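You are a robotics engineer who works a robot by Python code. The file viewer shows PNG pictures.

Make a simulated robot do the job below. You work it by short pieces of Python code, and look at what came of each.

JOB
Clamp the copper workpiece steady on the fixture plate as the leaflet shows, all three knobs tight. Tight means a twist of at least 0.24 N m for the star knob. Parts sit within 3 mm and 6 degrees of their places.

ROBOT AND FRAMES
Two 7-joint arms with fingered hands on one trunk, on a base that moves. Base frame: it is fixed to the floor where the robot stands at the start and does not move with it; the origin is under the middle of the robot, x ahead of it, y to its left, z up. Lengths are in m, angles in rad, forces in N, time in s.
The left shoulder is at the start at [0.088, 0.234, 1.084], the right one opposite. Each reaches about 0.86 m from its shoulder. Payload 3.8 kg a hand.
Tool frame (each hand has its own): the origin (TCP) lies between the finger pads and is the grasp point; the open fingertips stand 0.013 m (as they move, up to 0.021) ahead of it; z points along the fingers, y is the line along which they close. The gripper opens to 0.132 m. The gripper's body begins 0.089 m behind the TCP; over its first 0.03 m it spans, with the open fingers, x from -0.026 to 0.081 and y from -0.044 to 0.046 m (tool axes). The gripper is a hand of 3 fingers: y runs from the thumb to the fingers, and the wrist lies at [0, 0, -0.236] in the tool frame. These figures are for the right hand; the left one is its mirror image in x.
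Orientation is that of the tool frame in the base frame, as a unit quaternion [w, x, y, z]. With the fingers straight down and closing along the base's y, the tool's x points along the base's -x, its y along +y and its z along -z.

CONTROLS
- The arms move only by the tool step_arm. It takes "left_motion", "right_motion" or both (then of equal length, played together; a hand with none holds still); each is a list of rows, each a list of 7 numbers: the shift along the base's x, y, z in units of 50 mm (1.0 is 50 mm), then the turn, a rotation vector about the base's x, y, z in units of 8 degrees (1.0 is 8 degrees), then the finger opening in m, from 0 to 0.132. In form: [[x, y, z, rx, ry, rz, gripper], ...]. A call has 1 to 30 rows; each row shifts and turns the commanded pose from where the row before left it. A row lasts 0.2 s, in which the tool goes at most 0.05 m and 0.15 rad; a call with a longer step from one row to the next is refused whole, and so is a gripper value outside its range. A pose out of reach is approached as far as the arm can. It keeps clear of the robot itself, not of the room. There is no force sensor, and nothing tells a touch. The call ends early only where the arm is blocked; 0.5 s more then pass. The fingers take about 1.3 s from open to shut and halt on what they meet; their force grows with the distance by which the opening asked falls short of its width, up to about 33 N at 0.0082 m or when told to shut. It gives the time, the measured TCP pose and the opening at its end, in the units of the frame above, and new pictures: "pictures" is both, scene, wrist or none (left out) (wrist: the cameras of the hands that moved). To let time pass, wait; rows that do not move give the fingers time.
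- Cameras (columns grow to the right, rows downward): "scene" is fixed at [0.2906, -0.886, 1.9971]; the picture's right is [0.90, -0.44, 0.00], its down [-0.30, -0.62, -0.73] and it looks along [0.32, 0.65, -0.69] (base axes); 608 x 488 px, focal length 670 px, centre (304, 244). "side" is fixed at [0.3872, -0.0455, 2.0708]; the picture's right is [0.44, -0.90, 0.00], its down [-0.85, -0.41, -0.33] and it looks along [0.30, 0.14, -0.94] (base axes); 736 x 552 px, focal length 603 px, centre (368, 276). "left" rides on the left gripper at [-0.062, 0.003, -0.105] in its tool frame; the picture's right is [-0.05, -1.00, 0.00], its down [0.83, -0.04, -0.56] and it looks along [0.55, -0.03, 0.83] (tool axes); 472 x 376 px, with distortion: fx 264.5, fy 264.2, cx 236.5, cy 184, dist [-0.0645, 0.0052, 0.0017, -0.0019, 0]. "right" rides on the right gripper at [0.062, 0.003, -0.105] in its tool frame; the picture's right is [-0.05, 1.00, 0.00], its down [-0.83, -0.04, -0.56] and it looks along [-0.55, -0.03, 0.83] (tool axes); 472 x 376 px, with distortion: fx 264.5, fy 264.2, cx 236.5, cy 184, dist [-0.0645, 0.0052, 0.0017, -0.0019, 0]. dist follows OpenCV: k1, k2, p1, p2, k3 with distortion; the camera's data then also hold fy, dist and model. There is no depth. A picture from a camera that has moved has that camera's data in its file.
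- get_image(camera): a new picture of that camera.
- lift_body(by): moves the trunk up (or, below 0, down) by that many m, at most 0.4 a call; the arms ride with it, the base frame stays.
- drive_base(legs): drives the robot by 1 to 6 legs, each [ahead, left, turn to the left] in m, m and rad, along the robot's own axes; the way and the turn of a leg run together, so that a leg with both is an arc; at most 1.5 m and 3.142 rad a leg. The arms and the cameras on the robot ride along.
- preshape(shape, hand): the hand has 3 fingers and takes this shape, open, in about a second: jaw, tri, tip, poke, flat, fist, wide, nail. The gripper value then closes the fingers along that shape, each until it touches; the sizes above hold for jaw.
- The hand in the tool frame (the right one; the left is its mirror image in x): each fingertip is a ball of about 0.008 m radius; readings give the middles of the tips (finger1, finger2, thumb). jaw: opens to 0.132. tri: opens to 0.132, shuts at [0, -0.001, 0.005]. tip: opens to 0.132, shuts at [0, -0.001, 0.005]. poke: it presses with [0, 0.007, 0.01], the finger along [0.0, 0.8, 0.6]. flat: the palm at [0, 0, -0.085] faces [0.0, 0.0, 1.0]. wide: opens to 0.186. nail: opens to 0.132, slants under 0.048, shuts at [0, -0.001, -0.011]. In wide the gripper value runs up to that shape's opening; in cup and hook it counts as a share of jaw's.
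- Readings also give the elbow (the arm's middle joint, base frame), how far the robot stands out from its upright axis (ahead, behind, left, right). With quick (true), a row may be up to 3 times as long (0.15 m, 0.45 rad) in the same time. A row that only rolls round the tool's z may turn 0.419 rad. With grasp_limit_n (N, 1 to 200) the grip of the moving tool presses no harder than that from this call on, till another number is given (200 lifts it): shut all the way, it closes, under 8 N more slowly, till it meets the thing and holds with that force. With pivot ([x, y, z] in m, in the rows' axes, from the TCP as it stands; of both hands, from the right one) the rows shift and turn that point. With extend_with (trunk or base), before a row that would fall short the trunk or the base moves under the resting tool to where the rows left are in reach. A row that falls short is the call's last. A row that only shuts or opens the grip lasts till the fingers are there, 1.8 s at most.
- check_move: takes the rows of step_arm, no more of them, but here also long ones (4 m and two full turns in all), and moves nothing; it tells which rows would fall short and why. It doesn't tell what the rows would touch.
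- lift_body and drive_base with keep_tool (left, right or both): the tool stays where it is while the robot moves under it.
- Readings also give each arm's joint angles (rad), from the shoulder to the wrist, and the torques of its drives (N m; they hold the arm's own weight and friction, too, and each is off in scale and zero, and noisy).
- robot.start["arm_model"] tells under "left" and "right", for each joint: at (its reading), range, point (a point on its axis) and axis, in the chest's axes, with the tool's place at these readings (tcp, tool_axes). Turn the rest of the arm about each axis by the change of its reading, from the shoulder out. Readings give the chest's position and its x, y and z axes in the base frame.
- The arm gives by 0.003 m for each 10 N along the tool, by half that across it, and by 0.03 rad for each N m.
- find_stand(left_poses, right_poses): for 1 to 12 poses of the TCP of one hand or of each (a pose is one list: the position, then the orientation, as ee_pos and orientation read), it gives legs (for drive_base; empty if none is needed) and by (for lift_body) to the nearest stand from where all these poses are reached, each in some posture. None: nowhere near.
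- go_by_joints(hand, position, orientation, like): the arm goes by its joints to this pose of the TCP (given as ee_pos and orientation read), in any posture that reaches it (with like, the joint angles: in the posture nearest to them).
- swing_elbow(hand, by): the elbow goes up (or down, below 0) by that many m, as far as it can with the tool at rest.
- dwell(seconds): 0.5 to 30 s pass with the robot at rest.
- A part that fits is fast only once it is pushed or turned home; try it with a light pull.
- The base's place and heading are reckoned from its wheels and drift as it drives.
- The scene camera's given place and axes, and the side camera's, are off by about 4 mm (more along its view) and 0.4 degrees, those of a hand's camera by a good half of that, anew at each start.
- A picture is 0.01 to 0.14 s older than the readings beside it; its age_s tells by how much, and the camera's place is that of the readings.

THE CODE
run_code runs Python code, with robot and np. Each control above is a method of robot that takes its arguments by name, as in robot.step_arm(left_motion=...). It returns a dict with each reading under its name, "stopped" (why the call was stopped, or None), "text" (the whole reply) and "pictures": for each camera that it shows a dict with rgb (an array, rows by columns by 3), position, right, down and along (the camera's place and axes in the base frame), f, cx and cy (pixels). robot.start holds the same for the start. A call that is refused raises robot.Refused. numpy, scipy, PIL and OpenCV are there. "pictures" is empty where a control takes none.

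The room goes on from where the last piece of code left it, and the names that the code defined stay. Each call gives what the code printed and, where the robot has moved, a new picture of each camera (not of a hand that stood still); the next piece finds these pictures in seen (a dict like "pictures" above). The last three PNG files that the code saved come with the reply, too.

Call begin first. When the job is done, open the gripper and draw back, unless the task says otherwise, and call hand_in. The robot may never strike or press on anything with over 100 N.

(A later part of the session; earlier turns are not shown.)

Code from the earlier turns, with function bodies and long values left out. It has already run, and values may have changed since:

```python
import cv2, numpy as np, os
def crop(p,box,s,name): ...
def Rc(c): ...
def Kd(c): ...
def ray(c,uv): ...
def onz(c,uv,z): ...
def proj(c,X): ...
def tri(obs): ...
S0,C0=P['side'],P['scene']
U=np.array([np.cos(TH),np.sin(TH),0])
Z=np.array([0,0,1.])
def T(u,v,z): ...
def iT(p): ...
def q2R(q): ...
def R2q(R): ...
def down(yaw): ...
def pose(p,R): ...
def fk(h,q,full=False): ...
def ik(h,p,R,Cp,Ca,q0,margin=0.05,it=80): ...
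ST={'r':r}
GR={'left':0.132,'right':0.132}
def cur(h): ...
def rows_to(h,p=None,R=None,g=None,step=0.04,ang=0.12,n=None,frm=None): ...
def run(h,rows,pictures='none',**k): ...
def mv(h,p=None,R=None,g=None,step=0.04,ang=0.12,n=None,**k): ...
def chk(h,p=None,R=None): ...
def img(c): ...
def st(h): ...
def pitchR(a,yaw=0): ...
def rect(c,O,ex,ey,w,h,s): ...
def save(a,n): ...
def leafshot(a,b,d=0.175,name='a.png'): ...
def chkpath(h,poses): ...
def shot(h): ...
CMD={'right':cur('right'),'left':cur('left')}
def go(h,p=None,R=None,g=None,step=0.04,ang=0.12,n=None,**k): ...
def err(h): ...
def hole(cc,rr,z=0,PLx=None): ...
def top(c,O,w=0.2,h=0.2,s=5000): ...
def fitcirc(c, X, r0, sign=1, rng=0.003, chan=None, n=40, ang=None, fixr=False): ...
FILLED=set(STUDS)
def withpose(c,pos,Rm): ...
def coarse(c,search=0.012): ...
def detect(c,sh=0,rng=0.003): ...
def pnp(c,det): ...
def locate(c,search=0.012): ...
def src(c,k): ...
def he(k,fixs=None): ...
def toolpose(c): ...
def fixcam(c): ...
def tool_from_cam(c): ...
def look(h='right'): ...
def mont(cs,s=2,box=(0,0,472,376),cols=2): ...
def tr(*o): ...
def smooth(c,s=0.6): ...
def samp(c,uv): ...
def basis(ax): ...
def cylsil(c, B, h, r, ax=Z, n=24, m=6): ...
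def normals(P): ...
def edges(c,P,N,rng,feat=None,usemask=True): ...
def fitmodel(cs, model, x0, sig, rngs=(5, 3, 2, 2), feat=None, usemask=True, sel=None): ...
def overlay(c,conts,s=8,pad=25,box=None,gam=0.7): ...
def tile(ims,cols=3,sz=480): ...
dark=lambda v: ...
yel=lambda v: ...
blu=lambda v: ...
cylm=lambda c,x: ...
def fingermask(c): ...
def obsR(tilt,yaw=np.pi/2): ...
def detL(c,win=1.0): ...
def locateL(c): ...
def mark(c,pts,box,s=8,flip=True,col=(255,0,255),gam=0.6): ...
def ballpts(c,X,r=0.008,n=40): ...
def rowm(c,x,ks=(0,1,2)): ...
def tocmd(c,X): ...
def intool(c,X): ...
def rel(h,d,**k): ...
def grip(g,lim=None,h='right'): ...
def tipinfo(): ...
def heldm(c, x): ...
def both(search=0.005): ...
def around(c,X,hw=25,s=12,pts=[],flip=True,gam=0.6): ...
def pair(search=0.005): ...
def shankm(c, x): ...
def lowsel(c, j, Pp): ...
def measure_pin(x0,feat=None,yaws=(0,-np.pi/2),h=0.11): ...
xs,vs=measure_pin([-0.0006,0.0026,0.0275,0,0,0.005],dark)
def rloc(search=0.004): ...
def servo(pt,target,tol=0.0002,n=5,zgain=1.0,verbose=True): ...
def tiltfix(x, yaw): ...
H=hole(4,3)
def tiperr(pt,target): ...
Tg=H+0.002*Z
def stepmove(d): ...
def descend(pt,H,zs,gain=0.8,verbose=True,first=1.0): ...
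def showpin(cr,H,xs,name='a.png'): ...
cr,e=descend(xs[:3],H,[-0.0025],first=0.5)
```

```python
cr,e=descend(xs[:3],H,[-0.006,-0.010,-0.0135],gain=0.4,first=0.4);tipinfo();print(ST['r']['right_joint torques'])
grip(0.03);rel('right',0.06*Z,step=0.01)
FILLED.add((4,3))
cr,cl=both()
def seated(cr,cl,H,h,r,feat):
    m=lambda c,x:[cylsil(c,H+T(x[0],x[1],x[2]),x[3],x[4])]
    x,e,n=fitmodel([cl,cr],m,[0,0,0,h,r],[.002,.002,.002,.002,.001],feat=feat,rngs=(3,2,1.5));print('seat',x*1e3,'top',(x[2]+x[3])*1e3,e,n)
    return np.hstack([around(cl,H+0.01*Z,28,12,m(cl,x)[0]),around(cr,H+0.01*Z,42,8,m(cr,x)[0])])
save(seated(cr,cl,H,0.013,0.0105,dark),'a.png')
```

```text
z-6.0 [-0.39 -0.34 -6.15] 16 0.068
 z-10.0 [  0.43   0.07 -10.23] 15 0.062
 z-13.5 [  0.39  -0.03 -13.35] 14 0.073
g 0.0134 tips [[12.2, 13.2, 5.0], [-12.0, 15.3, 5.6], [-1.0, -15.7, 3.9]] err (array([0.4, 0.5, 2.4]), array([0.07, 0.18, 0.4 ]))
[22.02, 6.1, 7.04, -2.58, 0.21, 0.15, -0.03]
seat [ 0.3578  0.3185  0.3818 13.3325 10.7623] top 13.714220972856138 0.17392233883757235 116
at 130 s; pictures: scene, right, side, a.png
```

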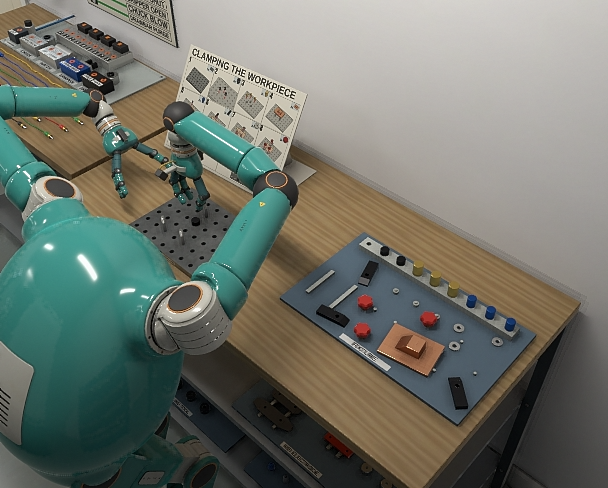

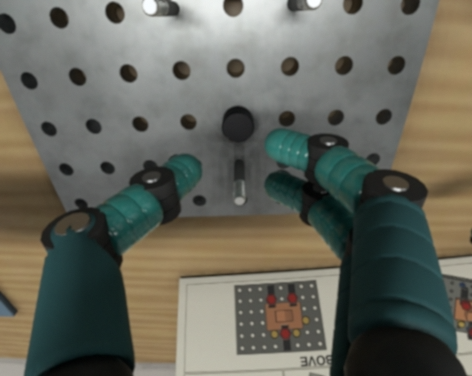

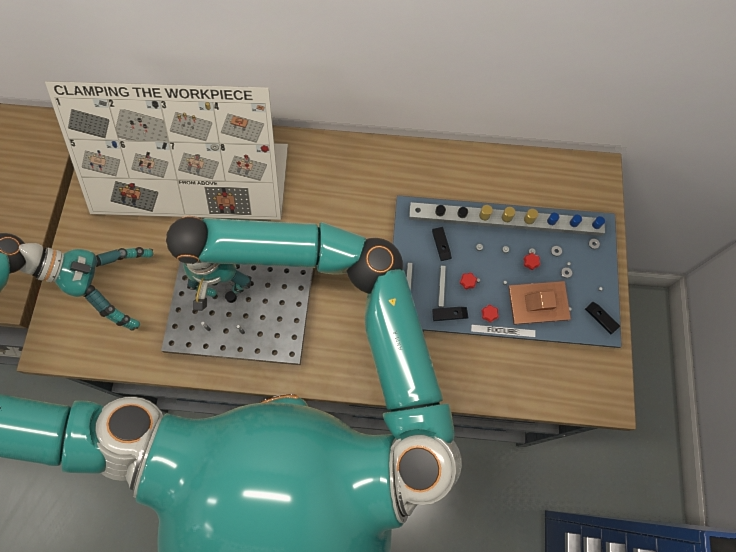

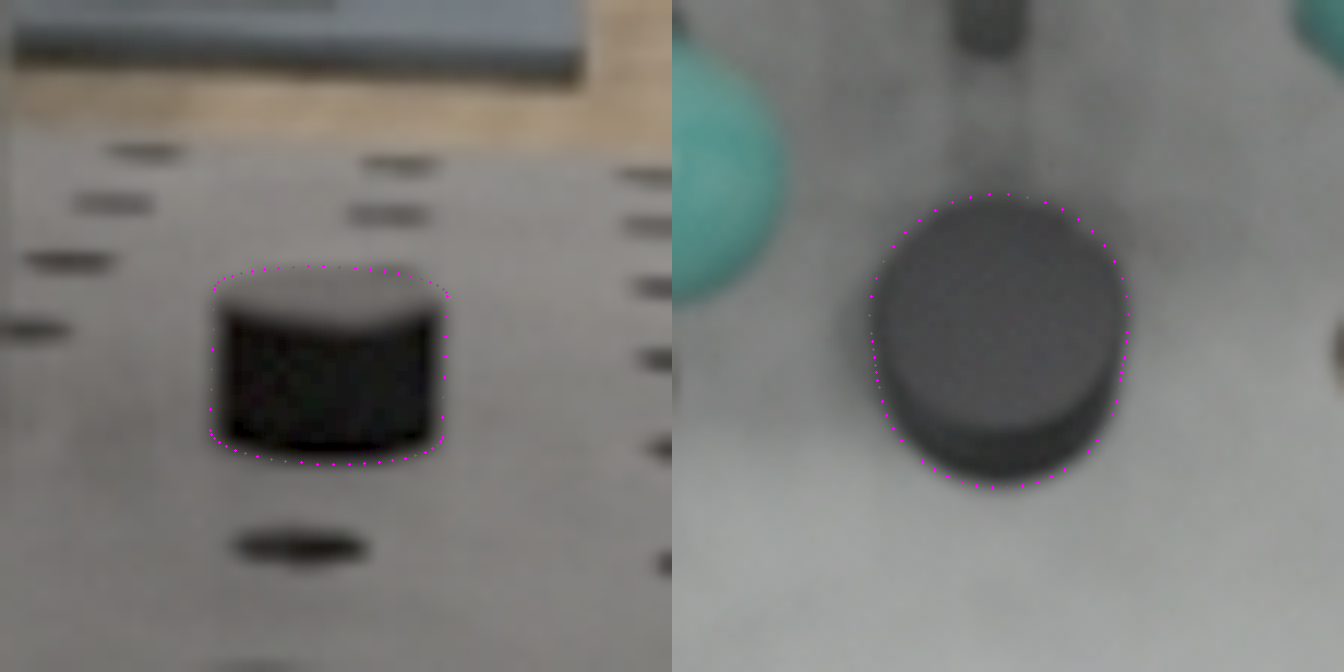

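```python
TYP={'k':(0.013,0.0106,dark),'y':(0.029,0.0116,None),'b':(0.0225,0.009,blu)}
RACK=list('kkkyyybbb');LEFT=set(range(1,9))
RA=-0.0135
def rackpos(k): return T(0.9223,-0.2413,0.8862)+T(np.sin(RA),-np.cos(RA),0)*0.048*k
def fitrack(c,k,sh=np.zeros(3),zs=0.001):
    ks=[j for j in (k,k+1,k+2,k-1) if j in LEFT][:3]
    def m(c,x):
        a=x[3];d=T(np.sin(a),-np.cos(a),0);B=rackpos(k)+sh+T(*x[:3])
        return [cylsil(c,B+d*0.048*(j-k),TYP[RACK[j]][0],TYP[RACK[j]][1]+x[4]) for j in ks]
    x,e,n=fitmodel([c],m,[0,0,0,RA,0],[.004,.004,zs,.01,.0003],feat=[TYP[RACK[j]][2] for j in ks],rngs=(6,3,2,2))
    B=rackpos(k)+sh+T(*x[:3]);print(' rack',k,(x[:3]*1e3).round(2),round(e,3),n,'in tool',(intool(c,B)*1e3).round(2))
    return B,m(c,x)
def pickpin(k,zt,yaw=-np.pi/2,g=0.036,sh=np.zeros(3),lim=15):
    R=down(yaw);pt=np.array([0.0002,0.0018,zt]);h=TYP[RACK[k]][0]
    hov=rackpos(k)+sh-R.apply([0.0002,0.0018,0.014+h+0.008])
    go('right',np.r_[hov[:2],0.965],R,g=g);go('right',hov,step=0.02)
    c=look();B,cs=fitrack(c,k,sh)
    tgt=tocmd(c,B)-R.apply(pt);go('right',np.r_[tgt[:2],hov[2]-0.003]);go('right',tgt+0.003*Z,step=0.006)
    c=look();B,cs=fitrack(c,k,B-rackpos(k));d=c['tR'].apply(intool(c,B)-pt)
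    im=overlay(c,cs[:1],pad=30)
    if np.linalg.norm(d)>0.006: print('odd',d);save(im,'b.png');return False
    stepmove(d);grip(0,lim);tipinfo()
    rel('right',0.022*Z,step=0.004);tipinfo();c2=look();LEFT.discard(k)
    save(tile([im,overlay(c2,cs[:1],pad=30)],2),'b.png')
    go('right',np.r_[CMD['right'][0][:2],0.975]);return True
go('right',T(0.72,0.0,0.98))
ok=pickpin(1,0.0146)
```

```text
rack 1 [ 0.72 -0.24 -0.45] 0.176 176 in tool [-0.36  1.93 36.45]
 rack 1 [0.51 0.78 0.81] 0.14 175 in tool [-0.16  2.   17.33]
g 0.0132 tips [[12.0, 15.4, 4.9], [-12.5, 14.3, 5.2], [-0.5, -15.4, 4.9]] err (array([0.2, 1.6, 1.6]), array([0.19, 0.13, 0.02]))
g 0.0131 tips [[12.0, 15.4, 4.9], [-12.5, 14.3, 5.2], [-0.5, -15.4, 4.9]] err (array([0.5, 1. , 2.4]), array([0.19, 0.13, 0.02]))
at 142 s; pictures: scene, right, side, b.png
```

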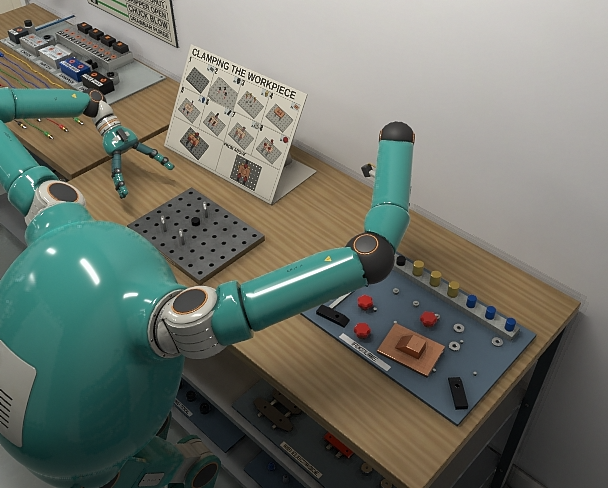

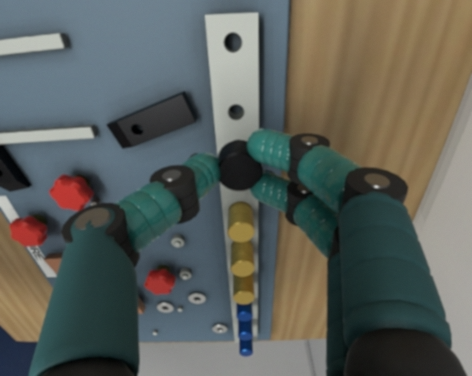

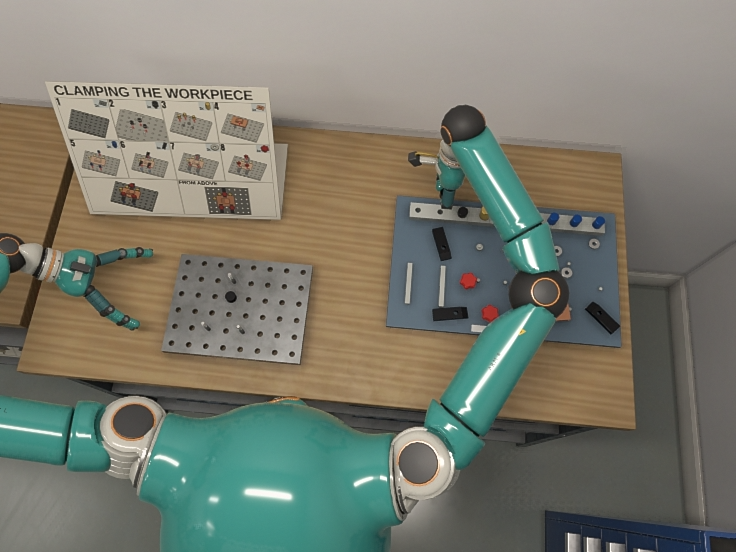

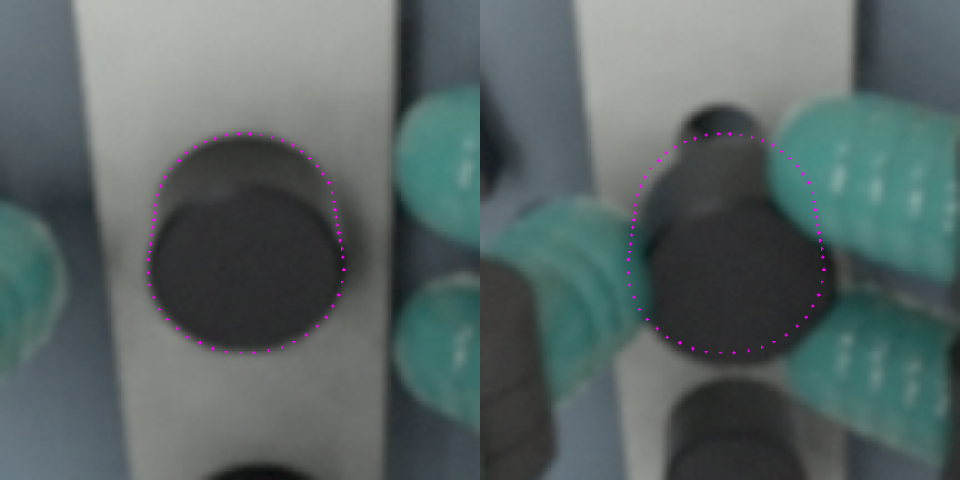

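```python
def approach(xs,H,yaw,zs=(0.006,0.004,0.002)):
    Rp=tiltfix(xs,yaw)
    hi=H+0.075*Z-Rp.apply(xs[:3]);go('right',hi,Rp)
    go('right',H+0.010*Z-Rp.apply(xs[:3]),step=0.015)
    cr,e=descend(xs[:3],H,list(zs),gain=0.6)
    return cr,e
def enter(xs,H):
    cr,e=descend(xs[:3],H,[0.0005,-0.001,-0.0028],gain=0.5,first=0.5);return cr,e
go('right',T(0.75,-0.05,0.985))
xs,vs=measure_pin([0,0.0024,0.028,0,0,0.0053],dark,yaws=(-np.pi/2,0))
H=hole(5,4)
if abs(xs[3])<0.06 and abs(xs[4])<0.06:
    cr,e=approach(xs,H,0);cr,e=enter(xs,H);showpin(cr,H,xs,'b.png');tipinfo()
```

```text
shank [ 0.   2.4 28. ] [0. 0.] 5.3 nan 0
 z6.0 [ 0.12 -0.59  6.44] 17 0.066
 z4.0 [-0.45  0.13  4.43] 17 0.058
 z2.0 [ 0.26 -0.57  1.87] 18 0.067
 z0.5 [-0.44  0.21  0.23] 18 0.061
 z-1.0 [ 0.34 -0.52 -1.21] 18 0.055
 z-2.8 [-0.3   0.17 -2.28] 18 0.062
g 0.0002 tips [[12.4, 4.5, 4.9], [-11.5, 4.4, 4.1], [-0.3, -2.2, 1.5]] err (array([-0. ,  0.6,  2.9]), array([ 0.15,  0.2 , -0.05]))
at 155 s; pictures: scene, right, side, a.png, b.png
```

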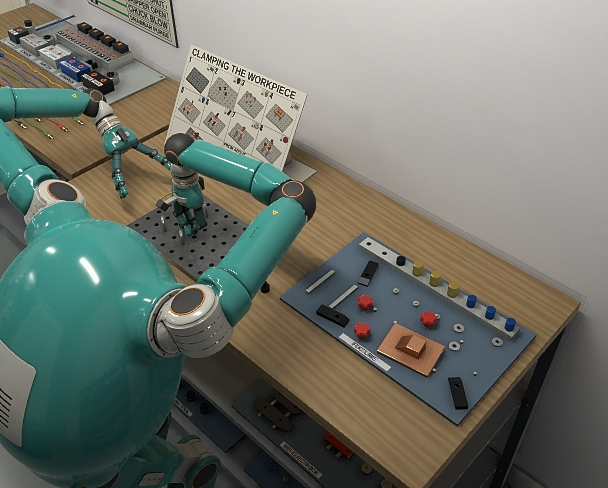

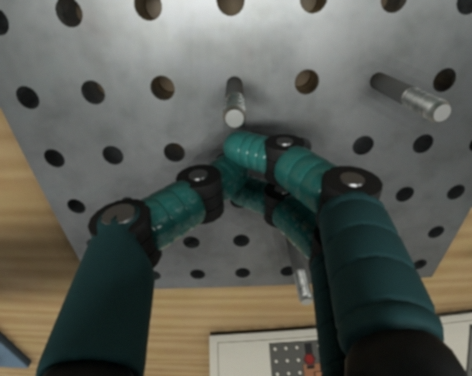

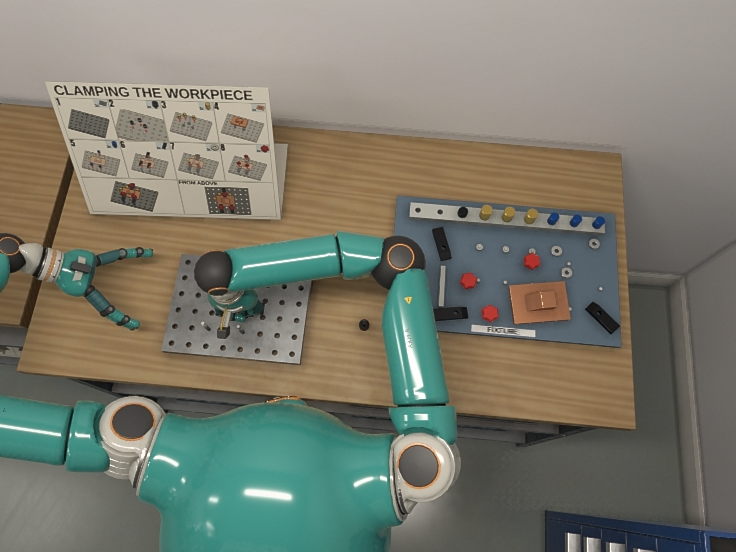

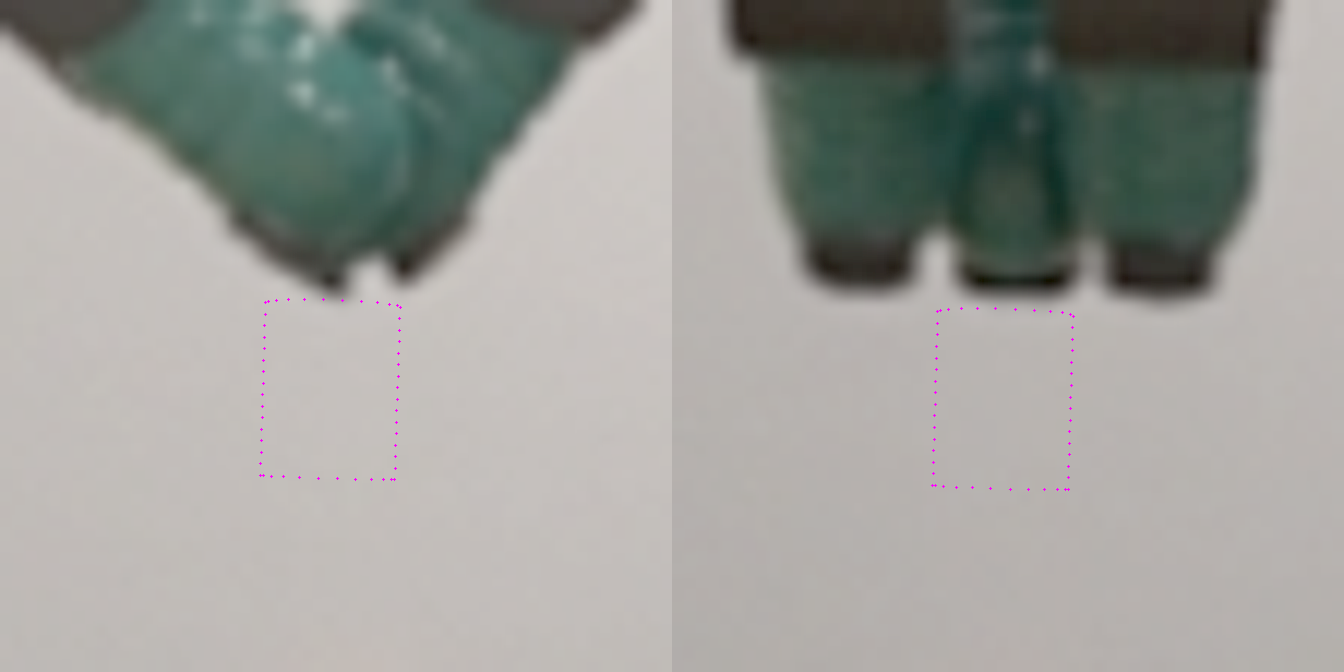

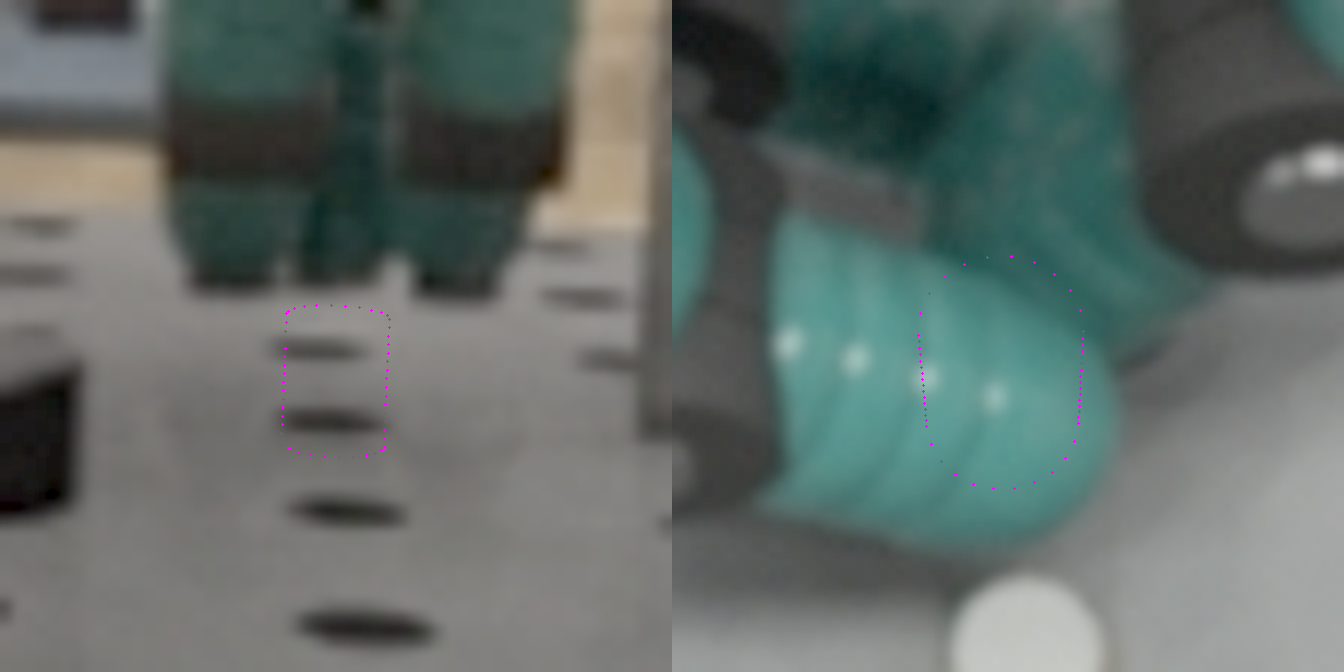

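```python
rel('right',0.08*Z,g=0.05)
X=onz(S0,(364,325),0.868);print(iT(X))
X=X+T(0.004,-0.003,0)
go('right',np.r_[X[:2],0.96],down(0))
go('right',np.r_[X[:2],0.92]);D1=look()
go('right',R=down(-1.2));D2=look();cl=locateL(look('left'))
save(np.hstack([around(D1,X,40,8),around(D2,X,40,8),around(cl,X,20,16)]),'a.png')
```

```text
[ 0.658  -0.1459  0.868 ]
at 163 s; pictures: scene, right, side, a.png
```

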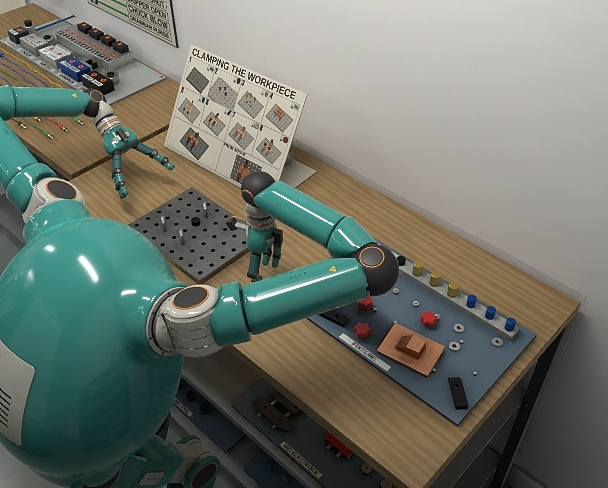

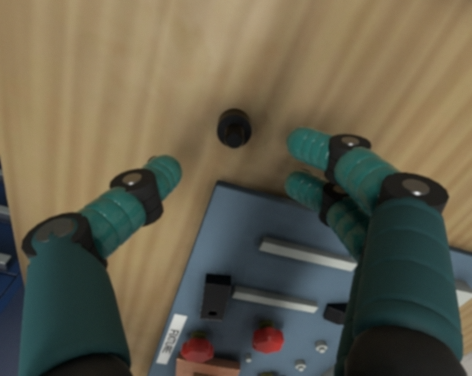

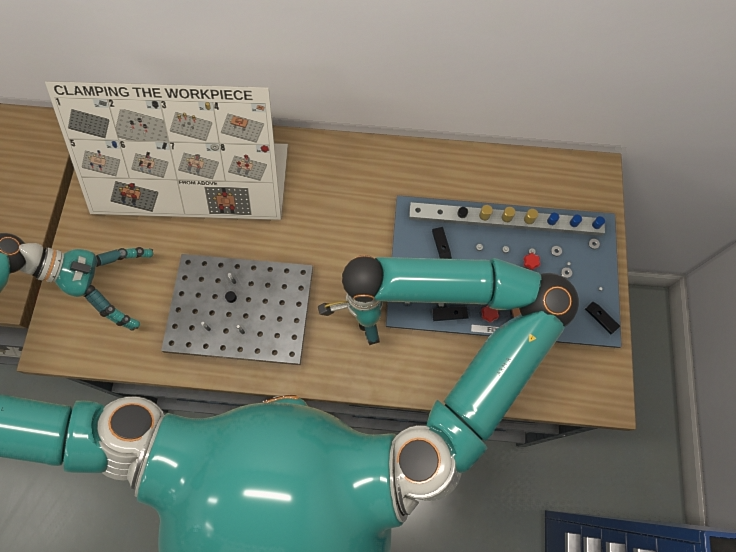

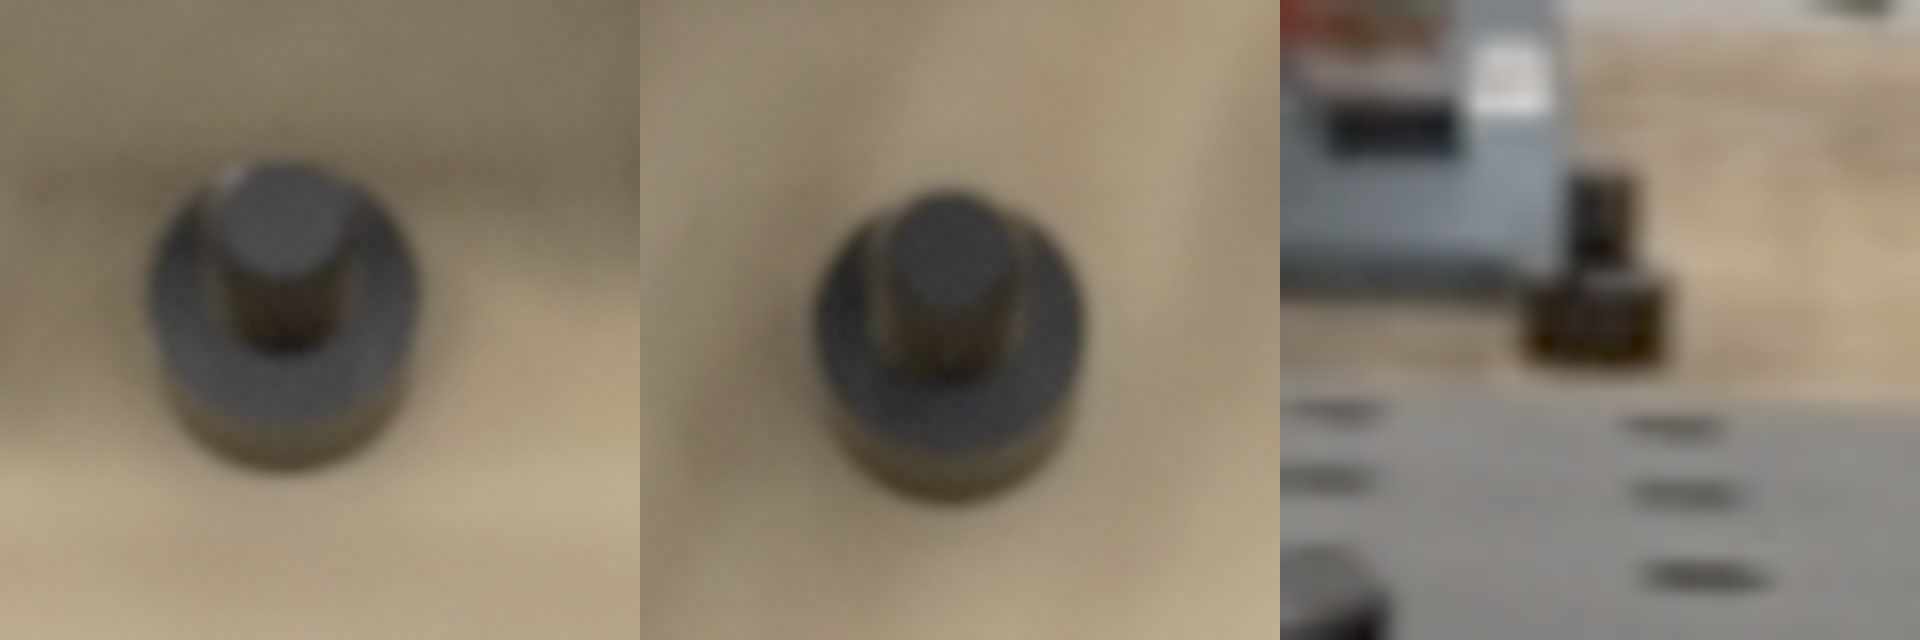

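```python
def inv2m(c,x): return [cylsil(c,T(x[0],x[1],x[2]),0.0125,0.0104)]
xd,e,n=fitmodel([D1,D2],inv2m,[0.662,-0.148,0.8615],[.005,.005,.002],feat=dark,rngs=(8,4,2,2));print('dropped',xd,e,n)
def pickpin(k,zt,yaw=-np.pi/2,g=0.036,sh=np.zeros(3),lim=15,lift=0.005):
    R=down(yaw);pt=np.array([0.0002,0.0018,zt]);h=TYP[RACK[k]][0]
    hov=rackpos(k)+sh-R.apply([0.0002,0.0018,0.014+h+0.008])
    go('right',np.r_[hov[:2],0.965],R,g=g);go('right',hov,step=0.02)
    c=look();B,cs=fitrack(c,k,sh)
    tgt=tocmd(c,B)-R.apply(pt);go('right',np.r_[tgt[:2],hov[2]-0.003]);go('right',tgt+0.003*Z,step=0.006)
    c=look();B,cs=fitrack(c,k,B-rackpos(k));d=c['tR'].apply(intool(c,B)-pt)
    if np.linalg.norm(d)>0.006: print('odd',d);save(overlay(c,cs[:1],pad=30),'b.png');return None
    stepmove(d);c=look();fitrack(c,k,B-rackpos(k));grip(0,lim);tipinfo();out=[c,look()]
    stepmove(lift*Z);tipinfo();out.append(look());return out
def hand(cs,box=(195,120,285,210),s=5): return np.hstack([mark(c,[],box,s) for c in cs])
go('right',T(0.7,-0.17,0.97))
out=pickpin(2,0.0132,lim=10)
for i in range(2):
    ST['r']=robot.dwell(seconds=4);tipinfo();out.append(look())
save(hand(out[1:]),'a.png')
```

```text
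dropped [ 0.6613 -0.146   0.862 ] 0.3701655457471214 117
 rack 2 [0.76 0.55 0.39] 0.178 164 in tool [ 0.46  2.69 36.94]
 rack 2 [-0.53  0.61 -0.41] 0.209 155 in tool [ 0.08  1.98 15.34]
 rack 2 [ 1.06 -0.49  0.51] 0.228 154 in tool [-0.    2.15 13.23]
g 0.0135 tips [[12.1, 15.4, 5.1], [-11.5, 17.0, 5.0], [0.1, -15.4, 3.9]] err (array([-1.5,  0.5,  2.5]), array([ 0.06, -0.09,  0.02]))
g 0.0136 tips [[12.1, 15.4, 5.1], [-11.5, 17.0, 5.0], [0.1, -15.4, 3.9]] err (array([-0.1,  0.3,  2.6]), array([0.  , 0.  , 0.02]))
g 0.0136 tips [[12.1, 15.4, 5.1], [-11.5, 17.0, 5.0], [0.1, -15.4, 3.9]] err (array([-0.1,  0.1,  2.4]), array([0.  , 0.  , 0.02]))
g 0.0157 tips [[12.1, 15.4, 5.1], [-12.5, 15.4, 4.8], [0.1, -15.4, 3.9]] err (array([-0. ,  0.2,  2.4]), array([0.  , 0.  , 0.02]))
at 179 s; pictures: scene, right, side, a.png
```

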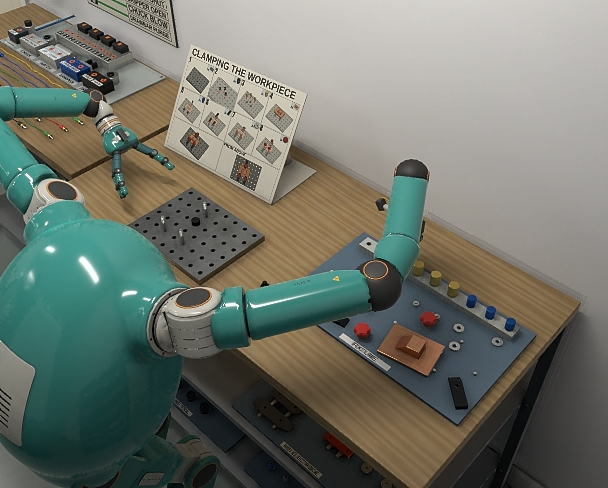

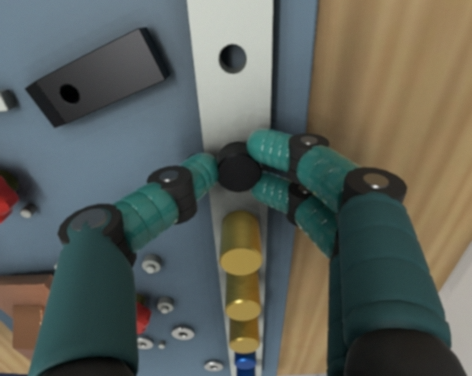

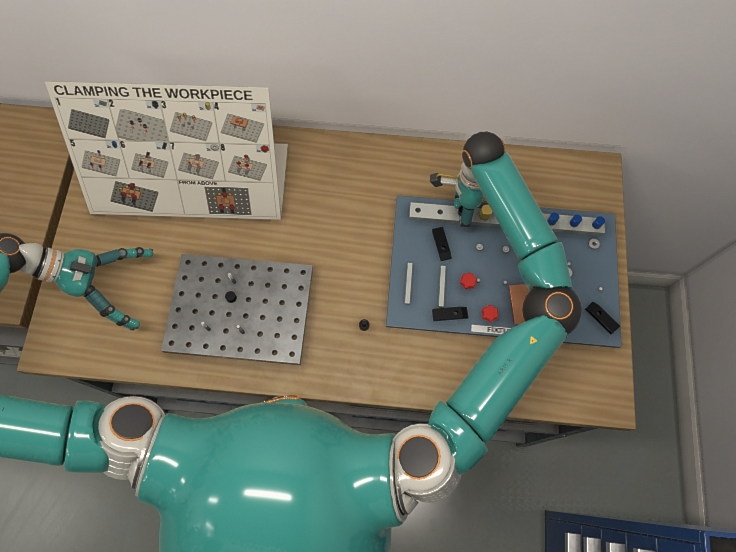

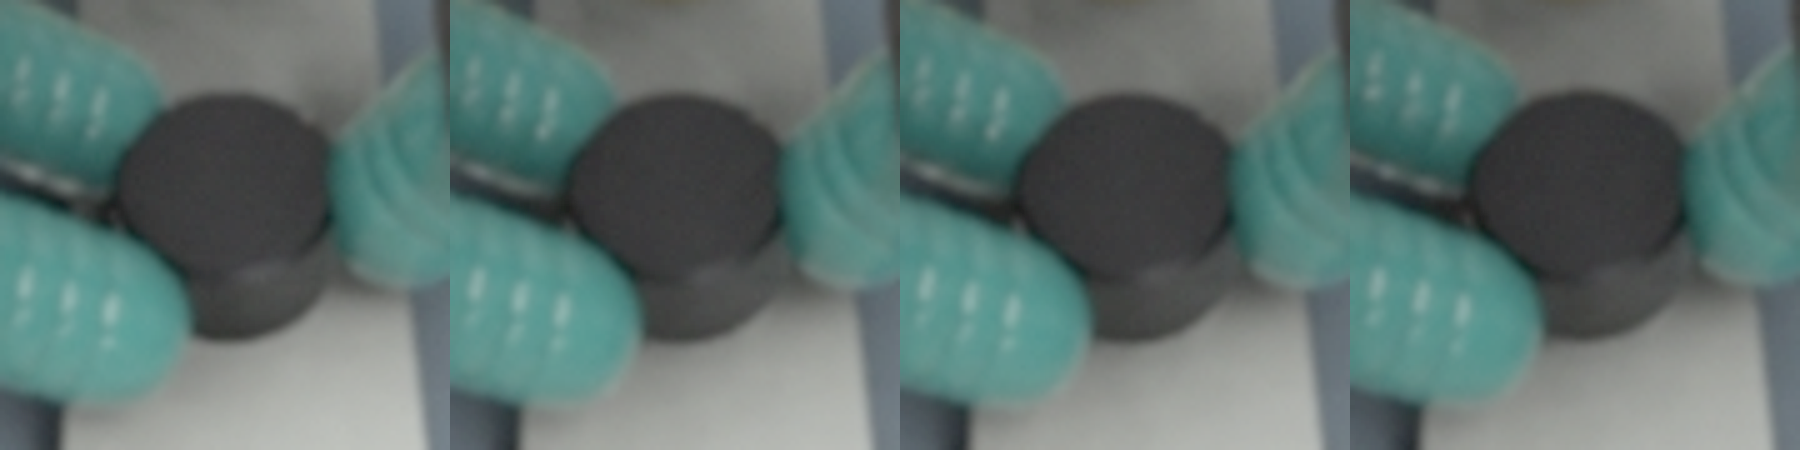

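```python
def flow(a,b,pts={'pin':(238,166,14),'f1':(265,148,12),'f2':(270,190,12),'th':(203,170,11)}):
    A=cv2.resize(a['rgb'].astype('f4').mean(2),None,fx=1,fy=1);B=b['rgb'].astype('f4').mean(2);B=B*A[140:200,200:280].mean()/B[140:200,200:280].mean()
    o={}
    for k,(x,y,w) in pts.items():
        p,s,e=cv2.calcOpticalFlowPyrLK(np.clip(A*1.5,0,255).astype('u1'),np.clip(B*1.5,0,255).astype('u1'),np.array([[[x,y]]],'f4'),None,winSize=(2*w+17,2*w+25) if k=='pin' else (2*w+1,2*w+1),maxLevel=0)
        o[k]=(p[0,0]-[x,y]).round(2).tolist()
    return o
for c in out[2:]: print(flow(out[1],c))
for i in range(5):
    ST['r']=robot.dwell(seconds=3);out.append(look());print(flow(out[1],out[-1]),ST['r']['right_gripper_width'])
save(hand(out[-4:]),'a.png')
```

```text
{'pin': [-0.25, -0.36], 'f1': [-0.21, -0.1], 'f2': [-0.14, -0.19], 'th': [-0.13, -0.22]}
{'pin': [-0.23, -0.33], 'f1': [-0.21, -0.09], 'f2': [-0.13, -0.23], 'th': [-0.13, -0.23]}
{'pin': [-0.56, 0.09], 'f1': [-0.38, -0.04], 'f2': [-0.57, 0.23], 'th': [-0.9, 0.66]}
{'pin': [-1.77, 0.06], 'f1': [-1.46, 0.69], 'f2': [-1.28, 0.5], 'th': [-1.59, -0.95]} 0.0138
{'pin': [-0.75, -0.29], 'f1': [-0.49, 0.31], 'f2': [-0.61, -0.03], 'th': [-0.55, -0.03]} 0.0139
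{'pin': [-0.78, -0.26], 'f1': [-0.45, 0.3], 'f2': [-1.06, 0.07], 'th': [-0.81, -0.18]} 0.0142
{'pin': [-0.81, -0.26], 'f1': [-0.45, 0.31], 'f2': [-1.07, 0.09], 'th': [-0.74, -0.1]} 0.0142
{'pin': [-0.77, -0.27], 'f1': [-0.43, 0.3], 'f2': [-1.07, 0.09], 'th': [-0.82, -0.23]} 0.0142
at 194 s; pictures: scene, side, a.png
```

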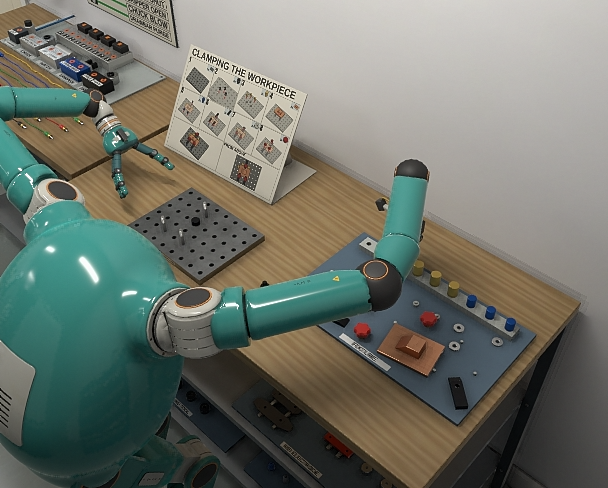

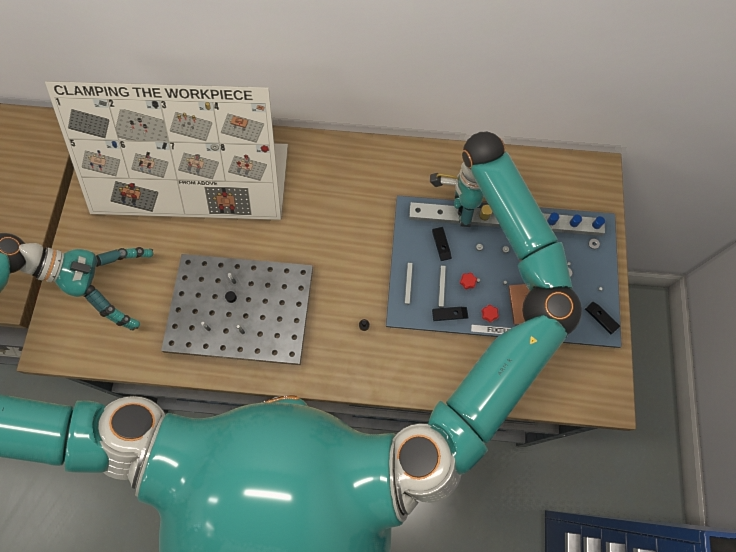

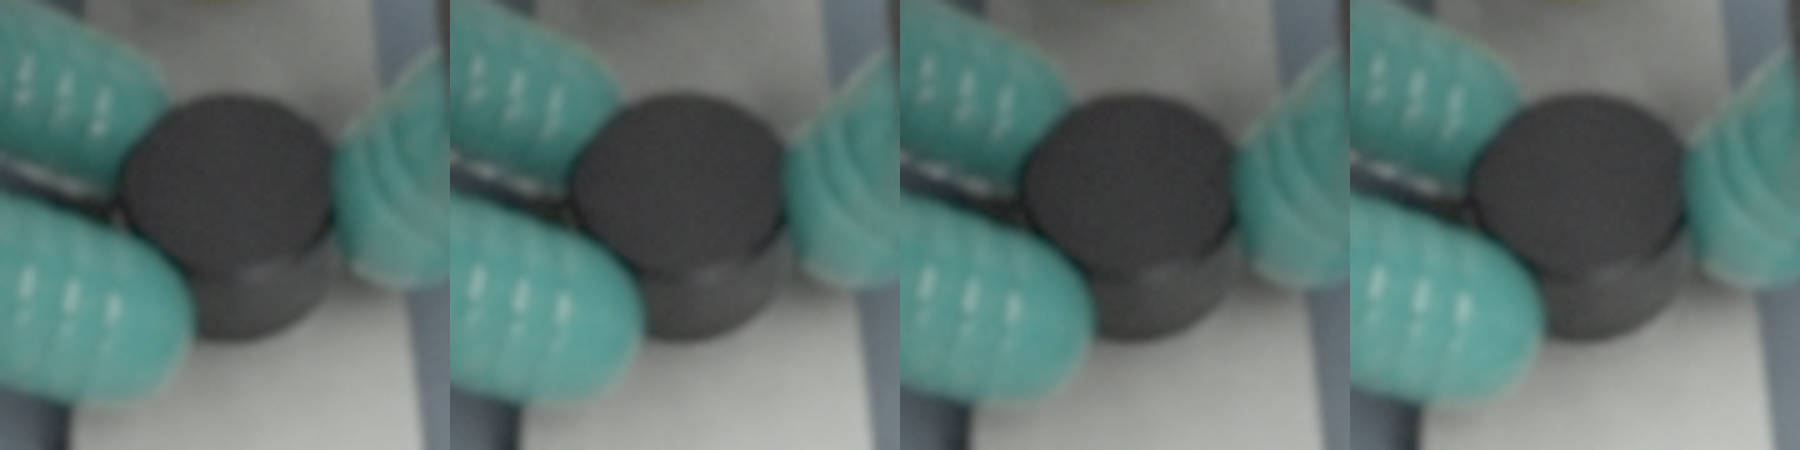

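```python
class Lost(Exception): pass
def held(gmin=0.008):
    g=ST['r']['right_gripper_width']
    if g<gmin: raise Lost(g)
    return g
def carry(pts,step=0.02,gmin=0.008,ang=0.08):
    for p,R in pts:
        go('right',p,R,step=step,ang=ang);print(' g',held(gmin),end='')
    print()
LEFT.discard(2)
rel('right',0.02*Z,step=0.004);held();c0=look()
carry([(T(0.90,-0.24,0.93),None),(T(0.8,-0.1,0.93),None),(T(0.72,-0.04,0.94),None),(T(0.70,0.06,0.975),None)])
print(flow(out[-1],look()))
_mp=measure_pin
def measure_pin(x0,feat=None,yaws=(-np.pi/2,0),h=0.11,gmin=0.008):
    vs=[]
    for y in yaws:
        carry([(hole(3,3,h),down(y))],gmin=gmin);vs.append(pair())
    x,e,n=fitmodel(vs,shankm,x0,[.003,.003,.003,.1,.1,.001],rngs=(4,3,2,1.5,1.5),feat=feat,usemask=False,sel=lowsel)
    print('shank',x[:3]*1e3,np.degrees(x[3:5]),x[5]*1e3,e,n)
    save(np.hstack([around(c,c['tp']+c['tR'].apply(x[:3]-[0,0,.012]),28,12,shankm(c,x)[0]) for c in vs]),'a.png')
    if n<40: raise Lost('no shank')
    return x,vs
xs,vs=measure_pin([0,0.002,0.0268,0,0,0.0053],dark)
```

```text
g 0.0136 g 0.0136 g 0.0145 g 0.0145
{'pin': [2.07, -0.23], 'f1': [3.57, -24.72], 'f2': [-14.69, 8.49], 'th': [7.96, -11.74]}
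 g 0.0145
 g 0.0138
shank [-0.5452  2.7317 27.9009] [ 0.6147 -0.6792] 5.287782810381282 0.08060572133480964 72
at 209 s; pictures: scene, right, side, a.png
```

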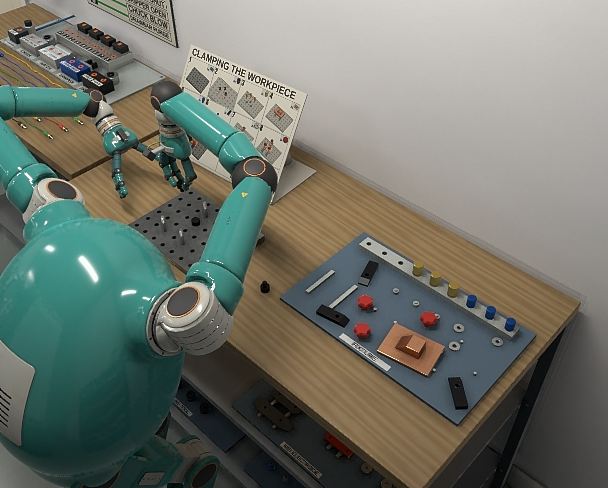

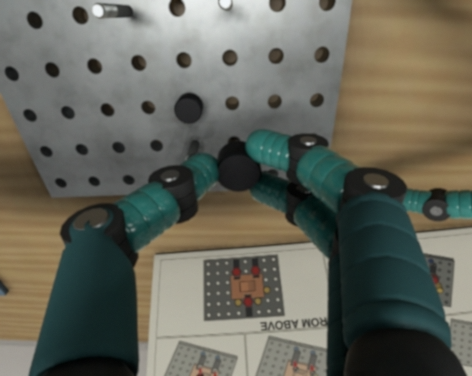

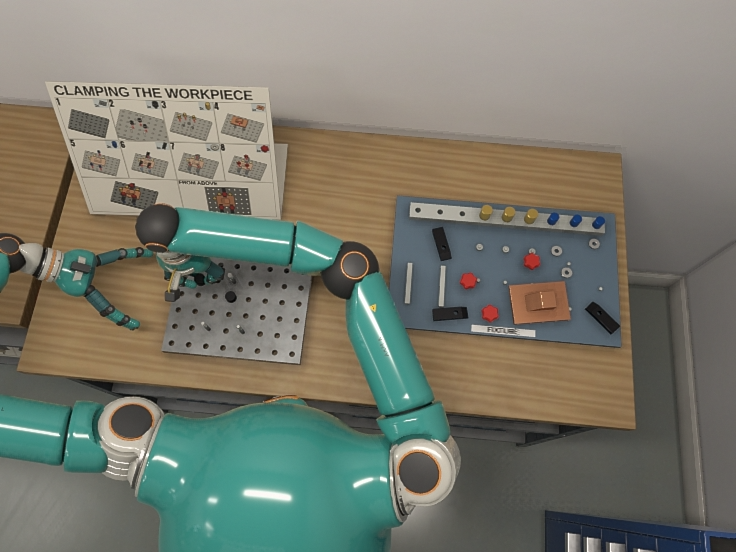

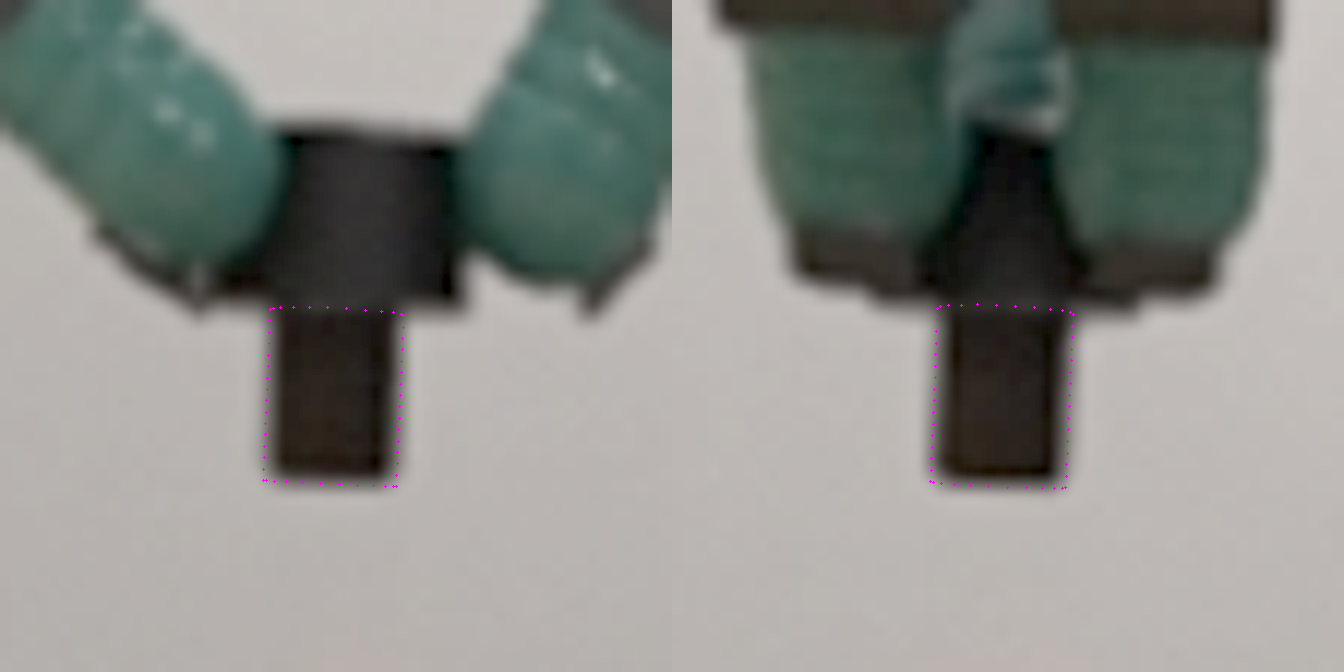

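```python
def descend(pt,H,zs,gain=0.8,verbose=True,first=None,dz=0.0003,gmin=0.008,loc=None):
    loc=loc or rloc;cr=loc()
    for i,z in enumerate(zs):
        X=cr['tp']+cr['tR'].apply(pt);d=iT(H+z*Z-X);d[:2]=(d[:2]-np.clip(d[:2],-dz,dz))*gain
        stepmove(T(*d));held(gmin);cr=loc();e=iT(cr['tp']+cr['tR'].apply(pt)-H)*1e3
        if verbose: print(' z%.1f'%(z*1e3),e.round(2),len(cr['det']),round(cr['e'],3))
    return cr,e
def approach(xs,H,yaw,zs=(0.007,0.005,0.0035,0.002)):
    Rp=tiltfix(xs,yaw)
    carry([(H+0.07*Z-Rp.apply(xs[:3]),Rp)])
    go('right',H+0.010*Z-Rp.apply(xs[:3]),step=0.012)
    return descend(xs[:3],H,list(zs),gain=1.0)
def enter(xs,H): return descend(xs[:3],H,[0.0005,-0.001,-0.0028],gain=0.7)
H=hole(5,4)
cr,e=approach(xs,H,0);cr,e=enter(xs,H);showpin(cr,H,xs,'b.png');tipinfo()
```

```text
g 0.0138
 z7.0 [-0.2  -0.    7.47] 18 0.07
 z5.0 [-0.09 -0.06  5.26] 18 0.073
 z3.5 [-0.52  0.43  3.49] 17 0.072
 z2.0 [-0.38  0.44  1.98] 17 0.066
 z0.5 [-0.21  0.43  0.47] 17 0.061
 z-1.0 [-0.03  0.45 -1.3 ] 18 0.059
 z-2.8 [-0.07  0.47 -2.56] 17 0.051
g 0.0143 tips [[12.5, 14.0, 4.9], [-11.8, 14.7, 4.4], [0.9, -15.2, 3.7]] err (array([-0.2,  2.8,  2.4]), array([0.02, 0.21, 0.06]))
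at 217 s; pictures: scene, right, side, b.png
```

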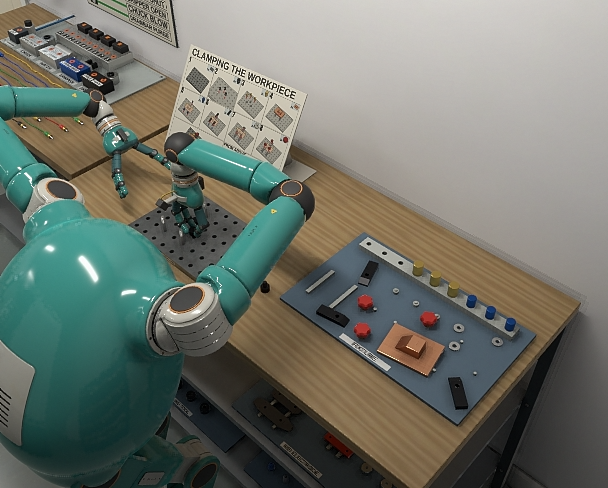

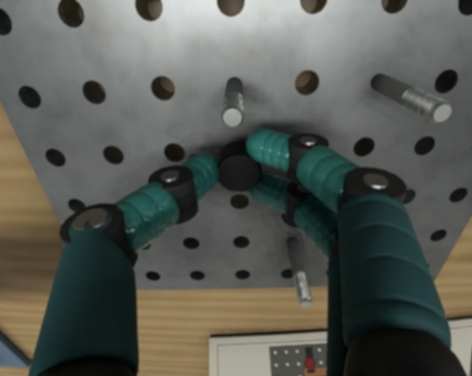

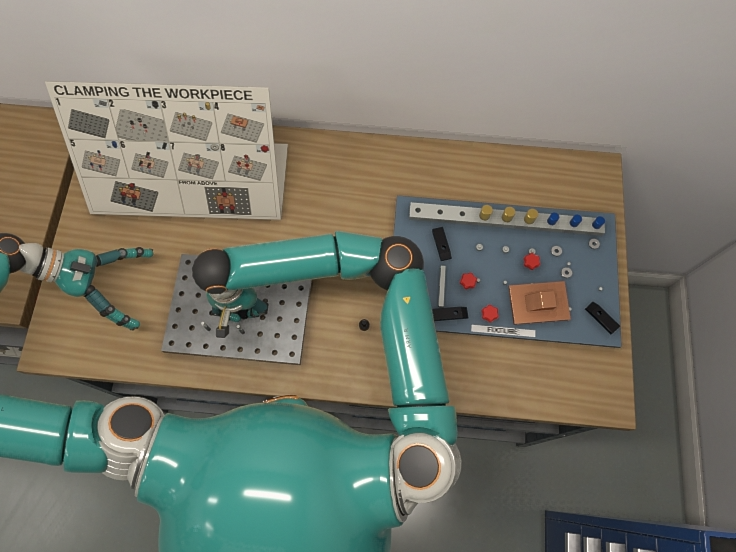

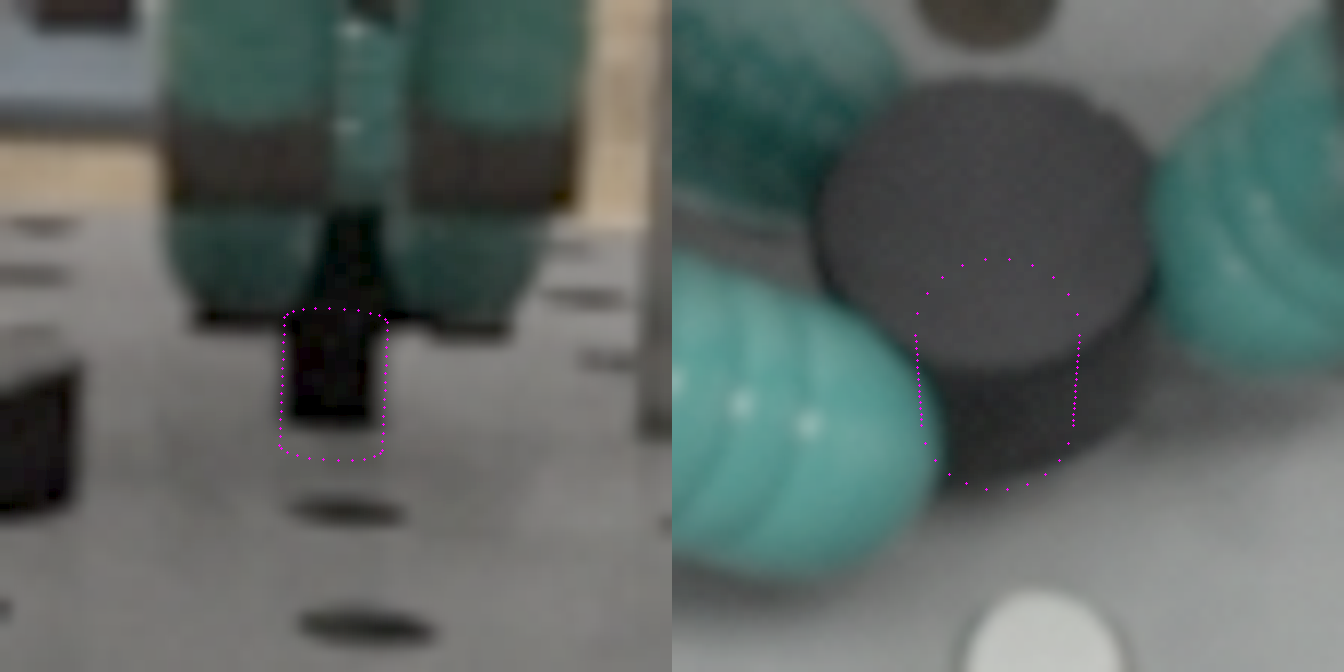

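```python
def finish(xs,H,key,t,g=0.03,depth=0.0135):
    cr,e=descend(xs[:3],H,[-0.006,-0.010,-depth],gain=0.5)
    grip(g);rel('right',0.065*Z,step=0.01);FILLED.add(key)
    cr,cl=both();save(seated(cr,cl,H,*TYP[t]),'a.png');return cr,cl
cr,cl=finish(xs,H,(5,4),'k')
```

```text
z-6.0 [-0.08  0.47 -6.53] 17 0.069
 z-10.0 [ 0.18  0.15 -9.26] 16 0.083
 z-13.5 [  0.1    0.15 -13.62] 15 0.084
seat [ 0.9139  0.295   0.3773 10.7306 11.0878] top 11.107937420991673 0.15237809503313712 111
at 223 s; pictures: scene, right, side, a.png
```

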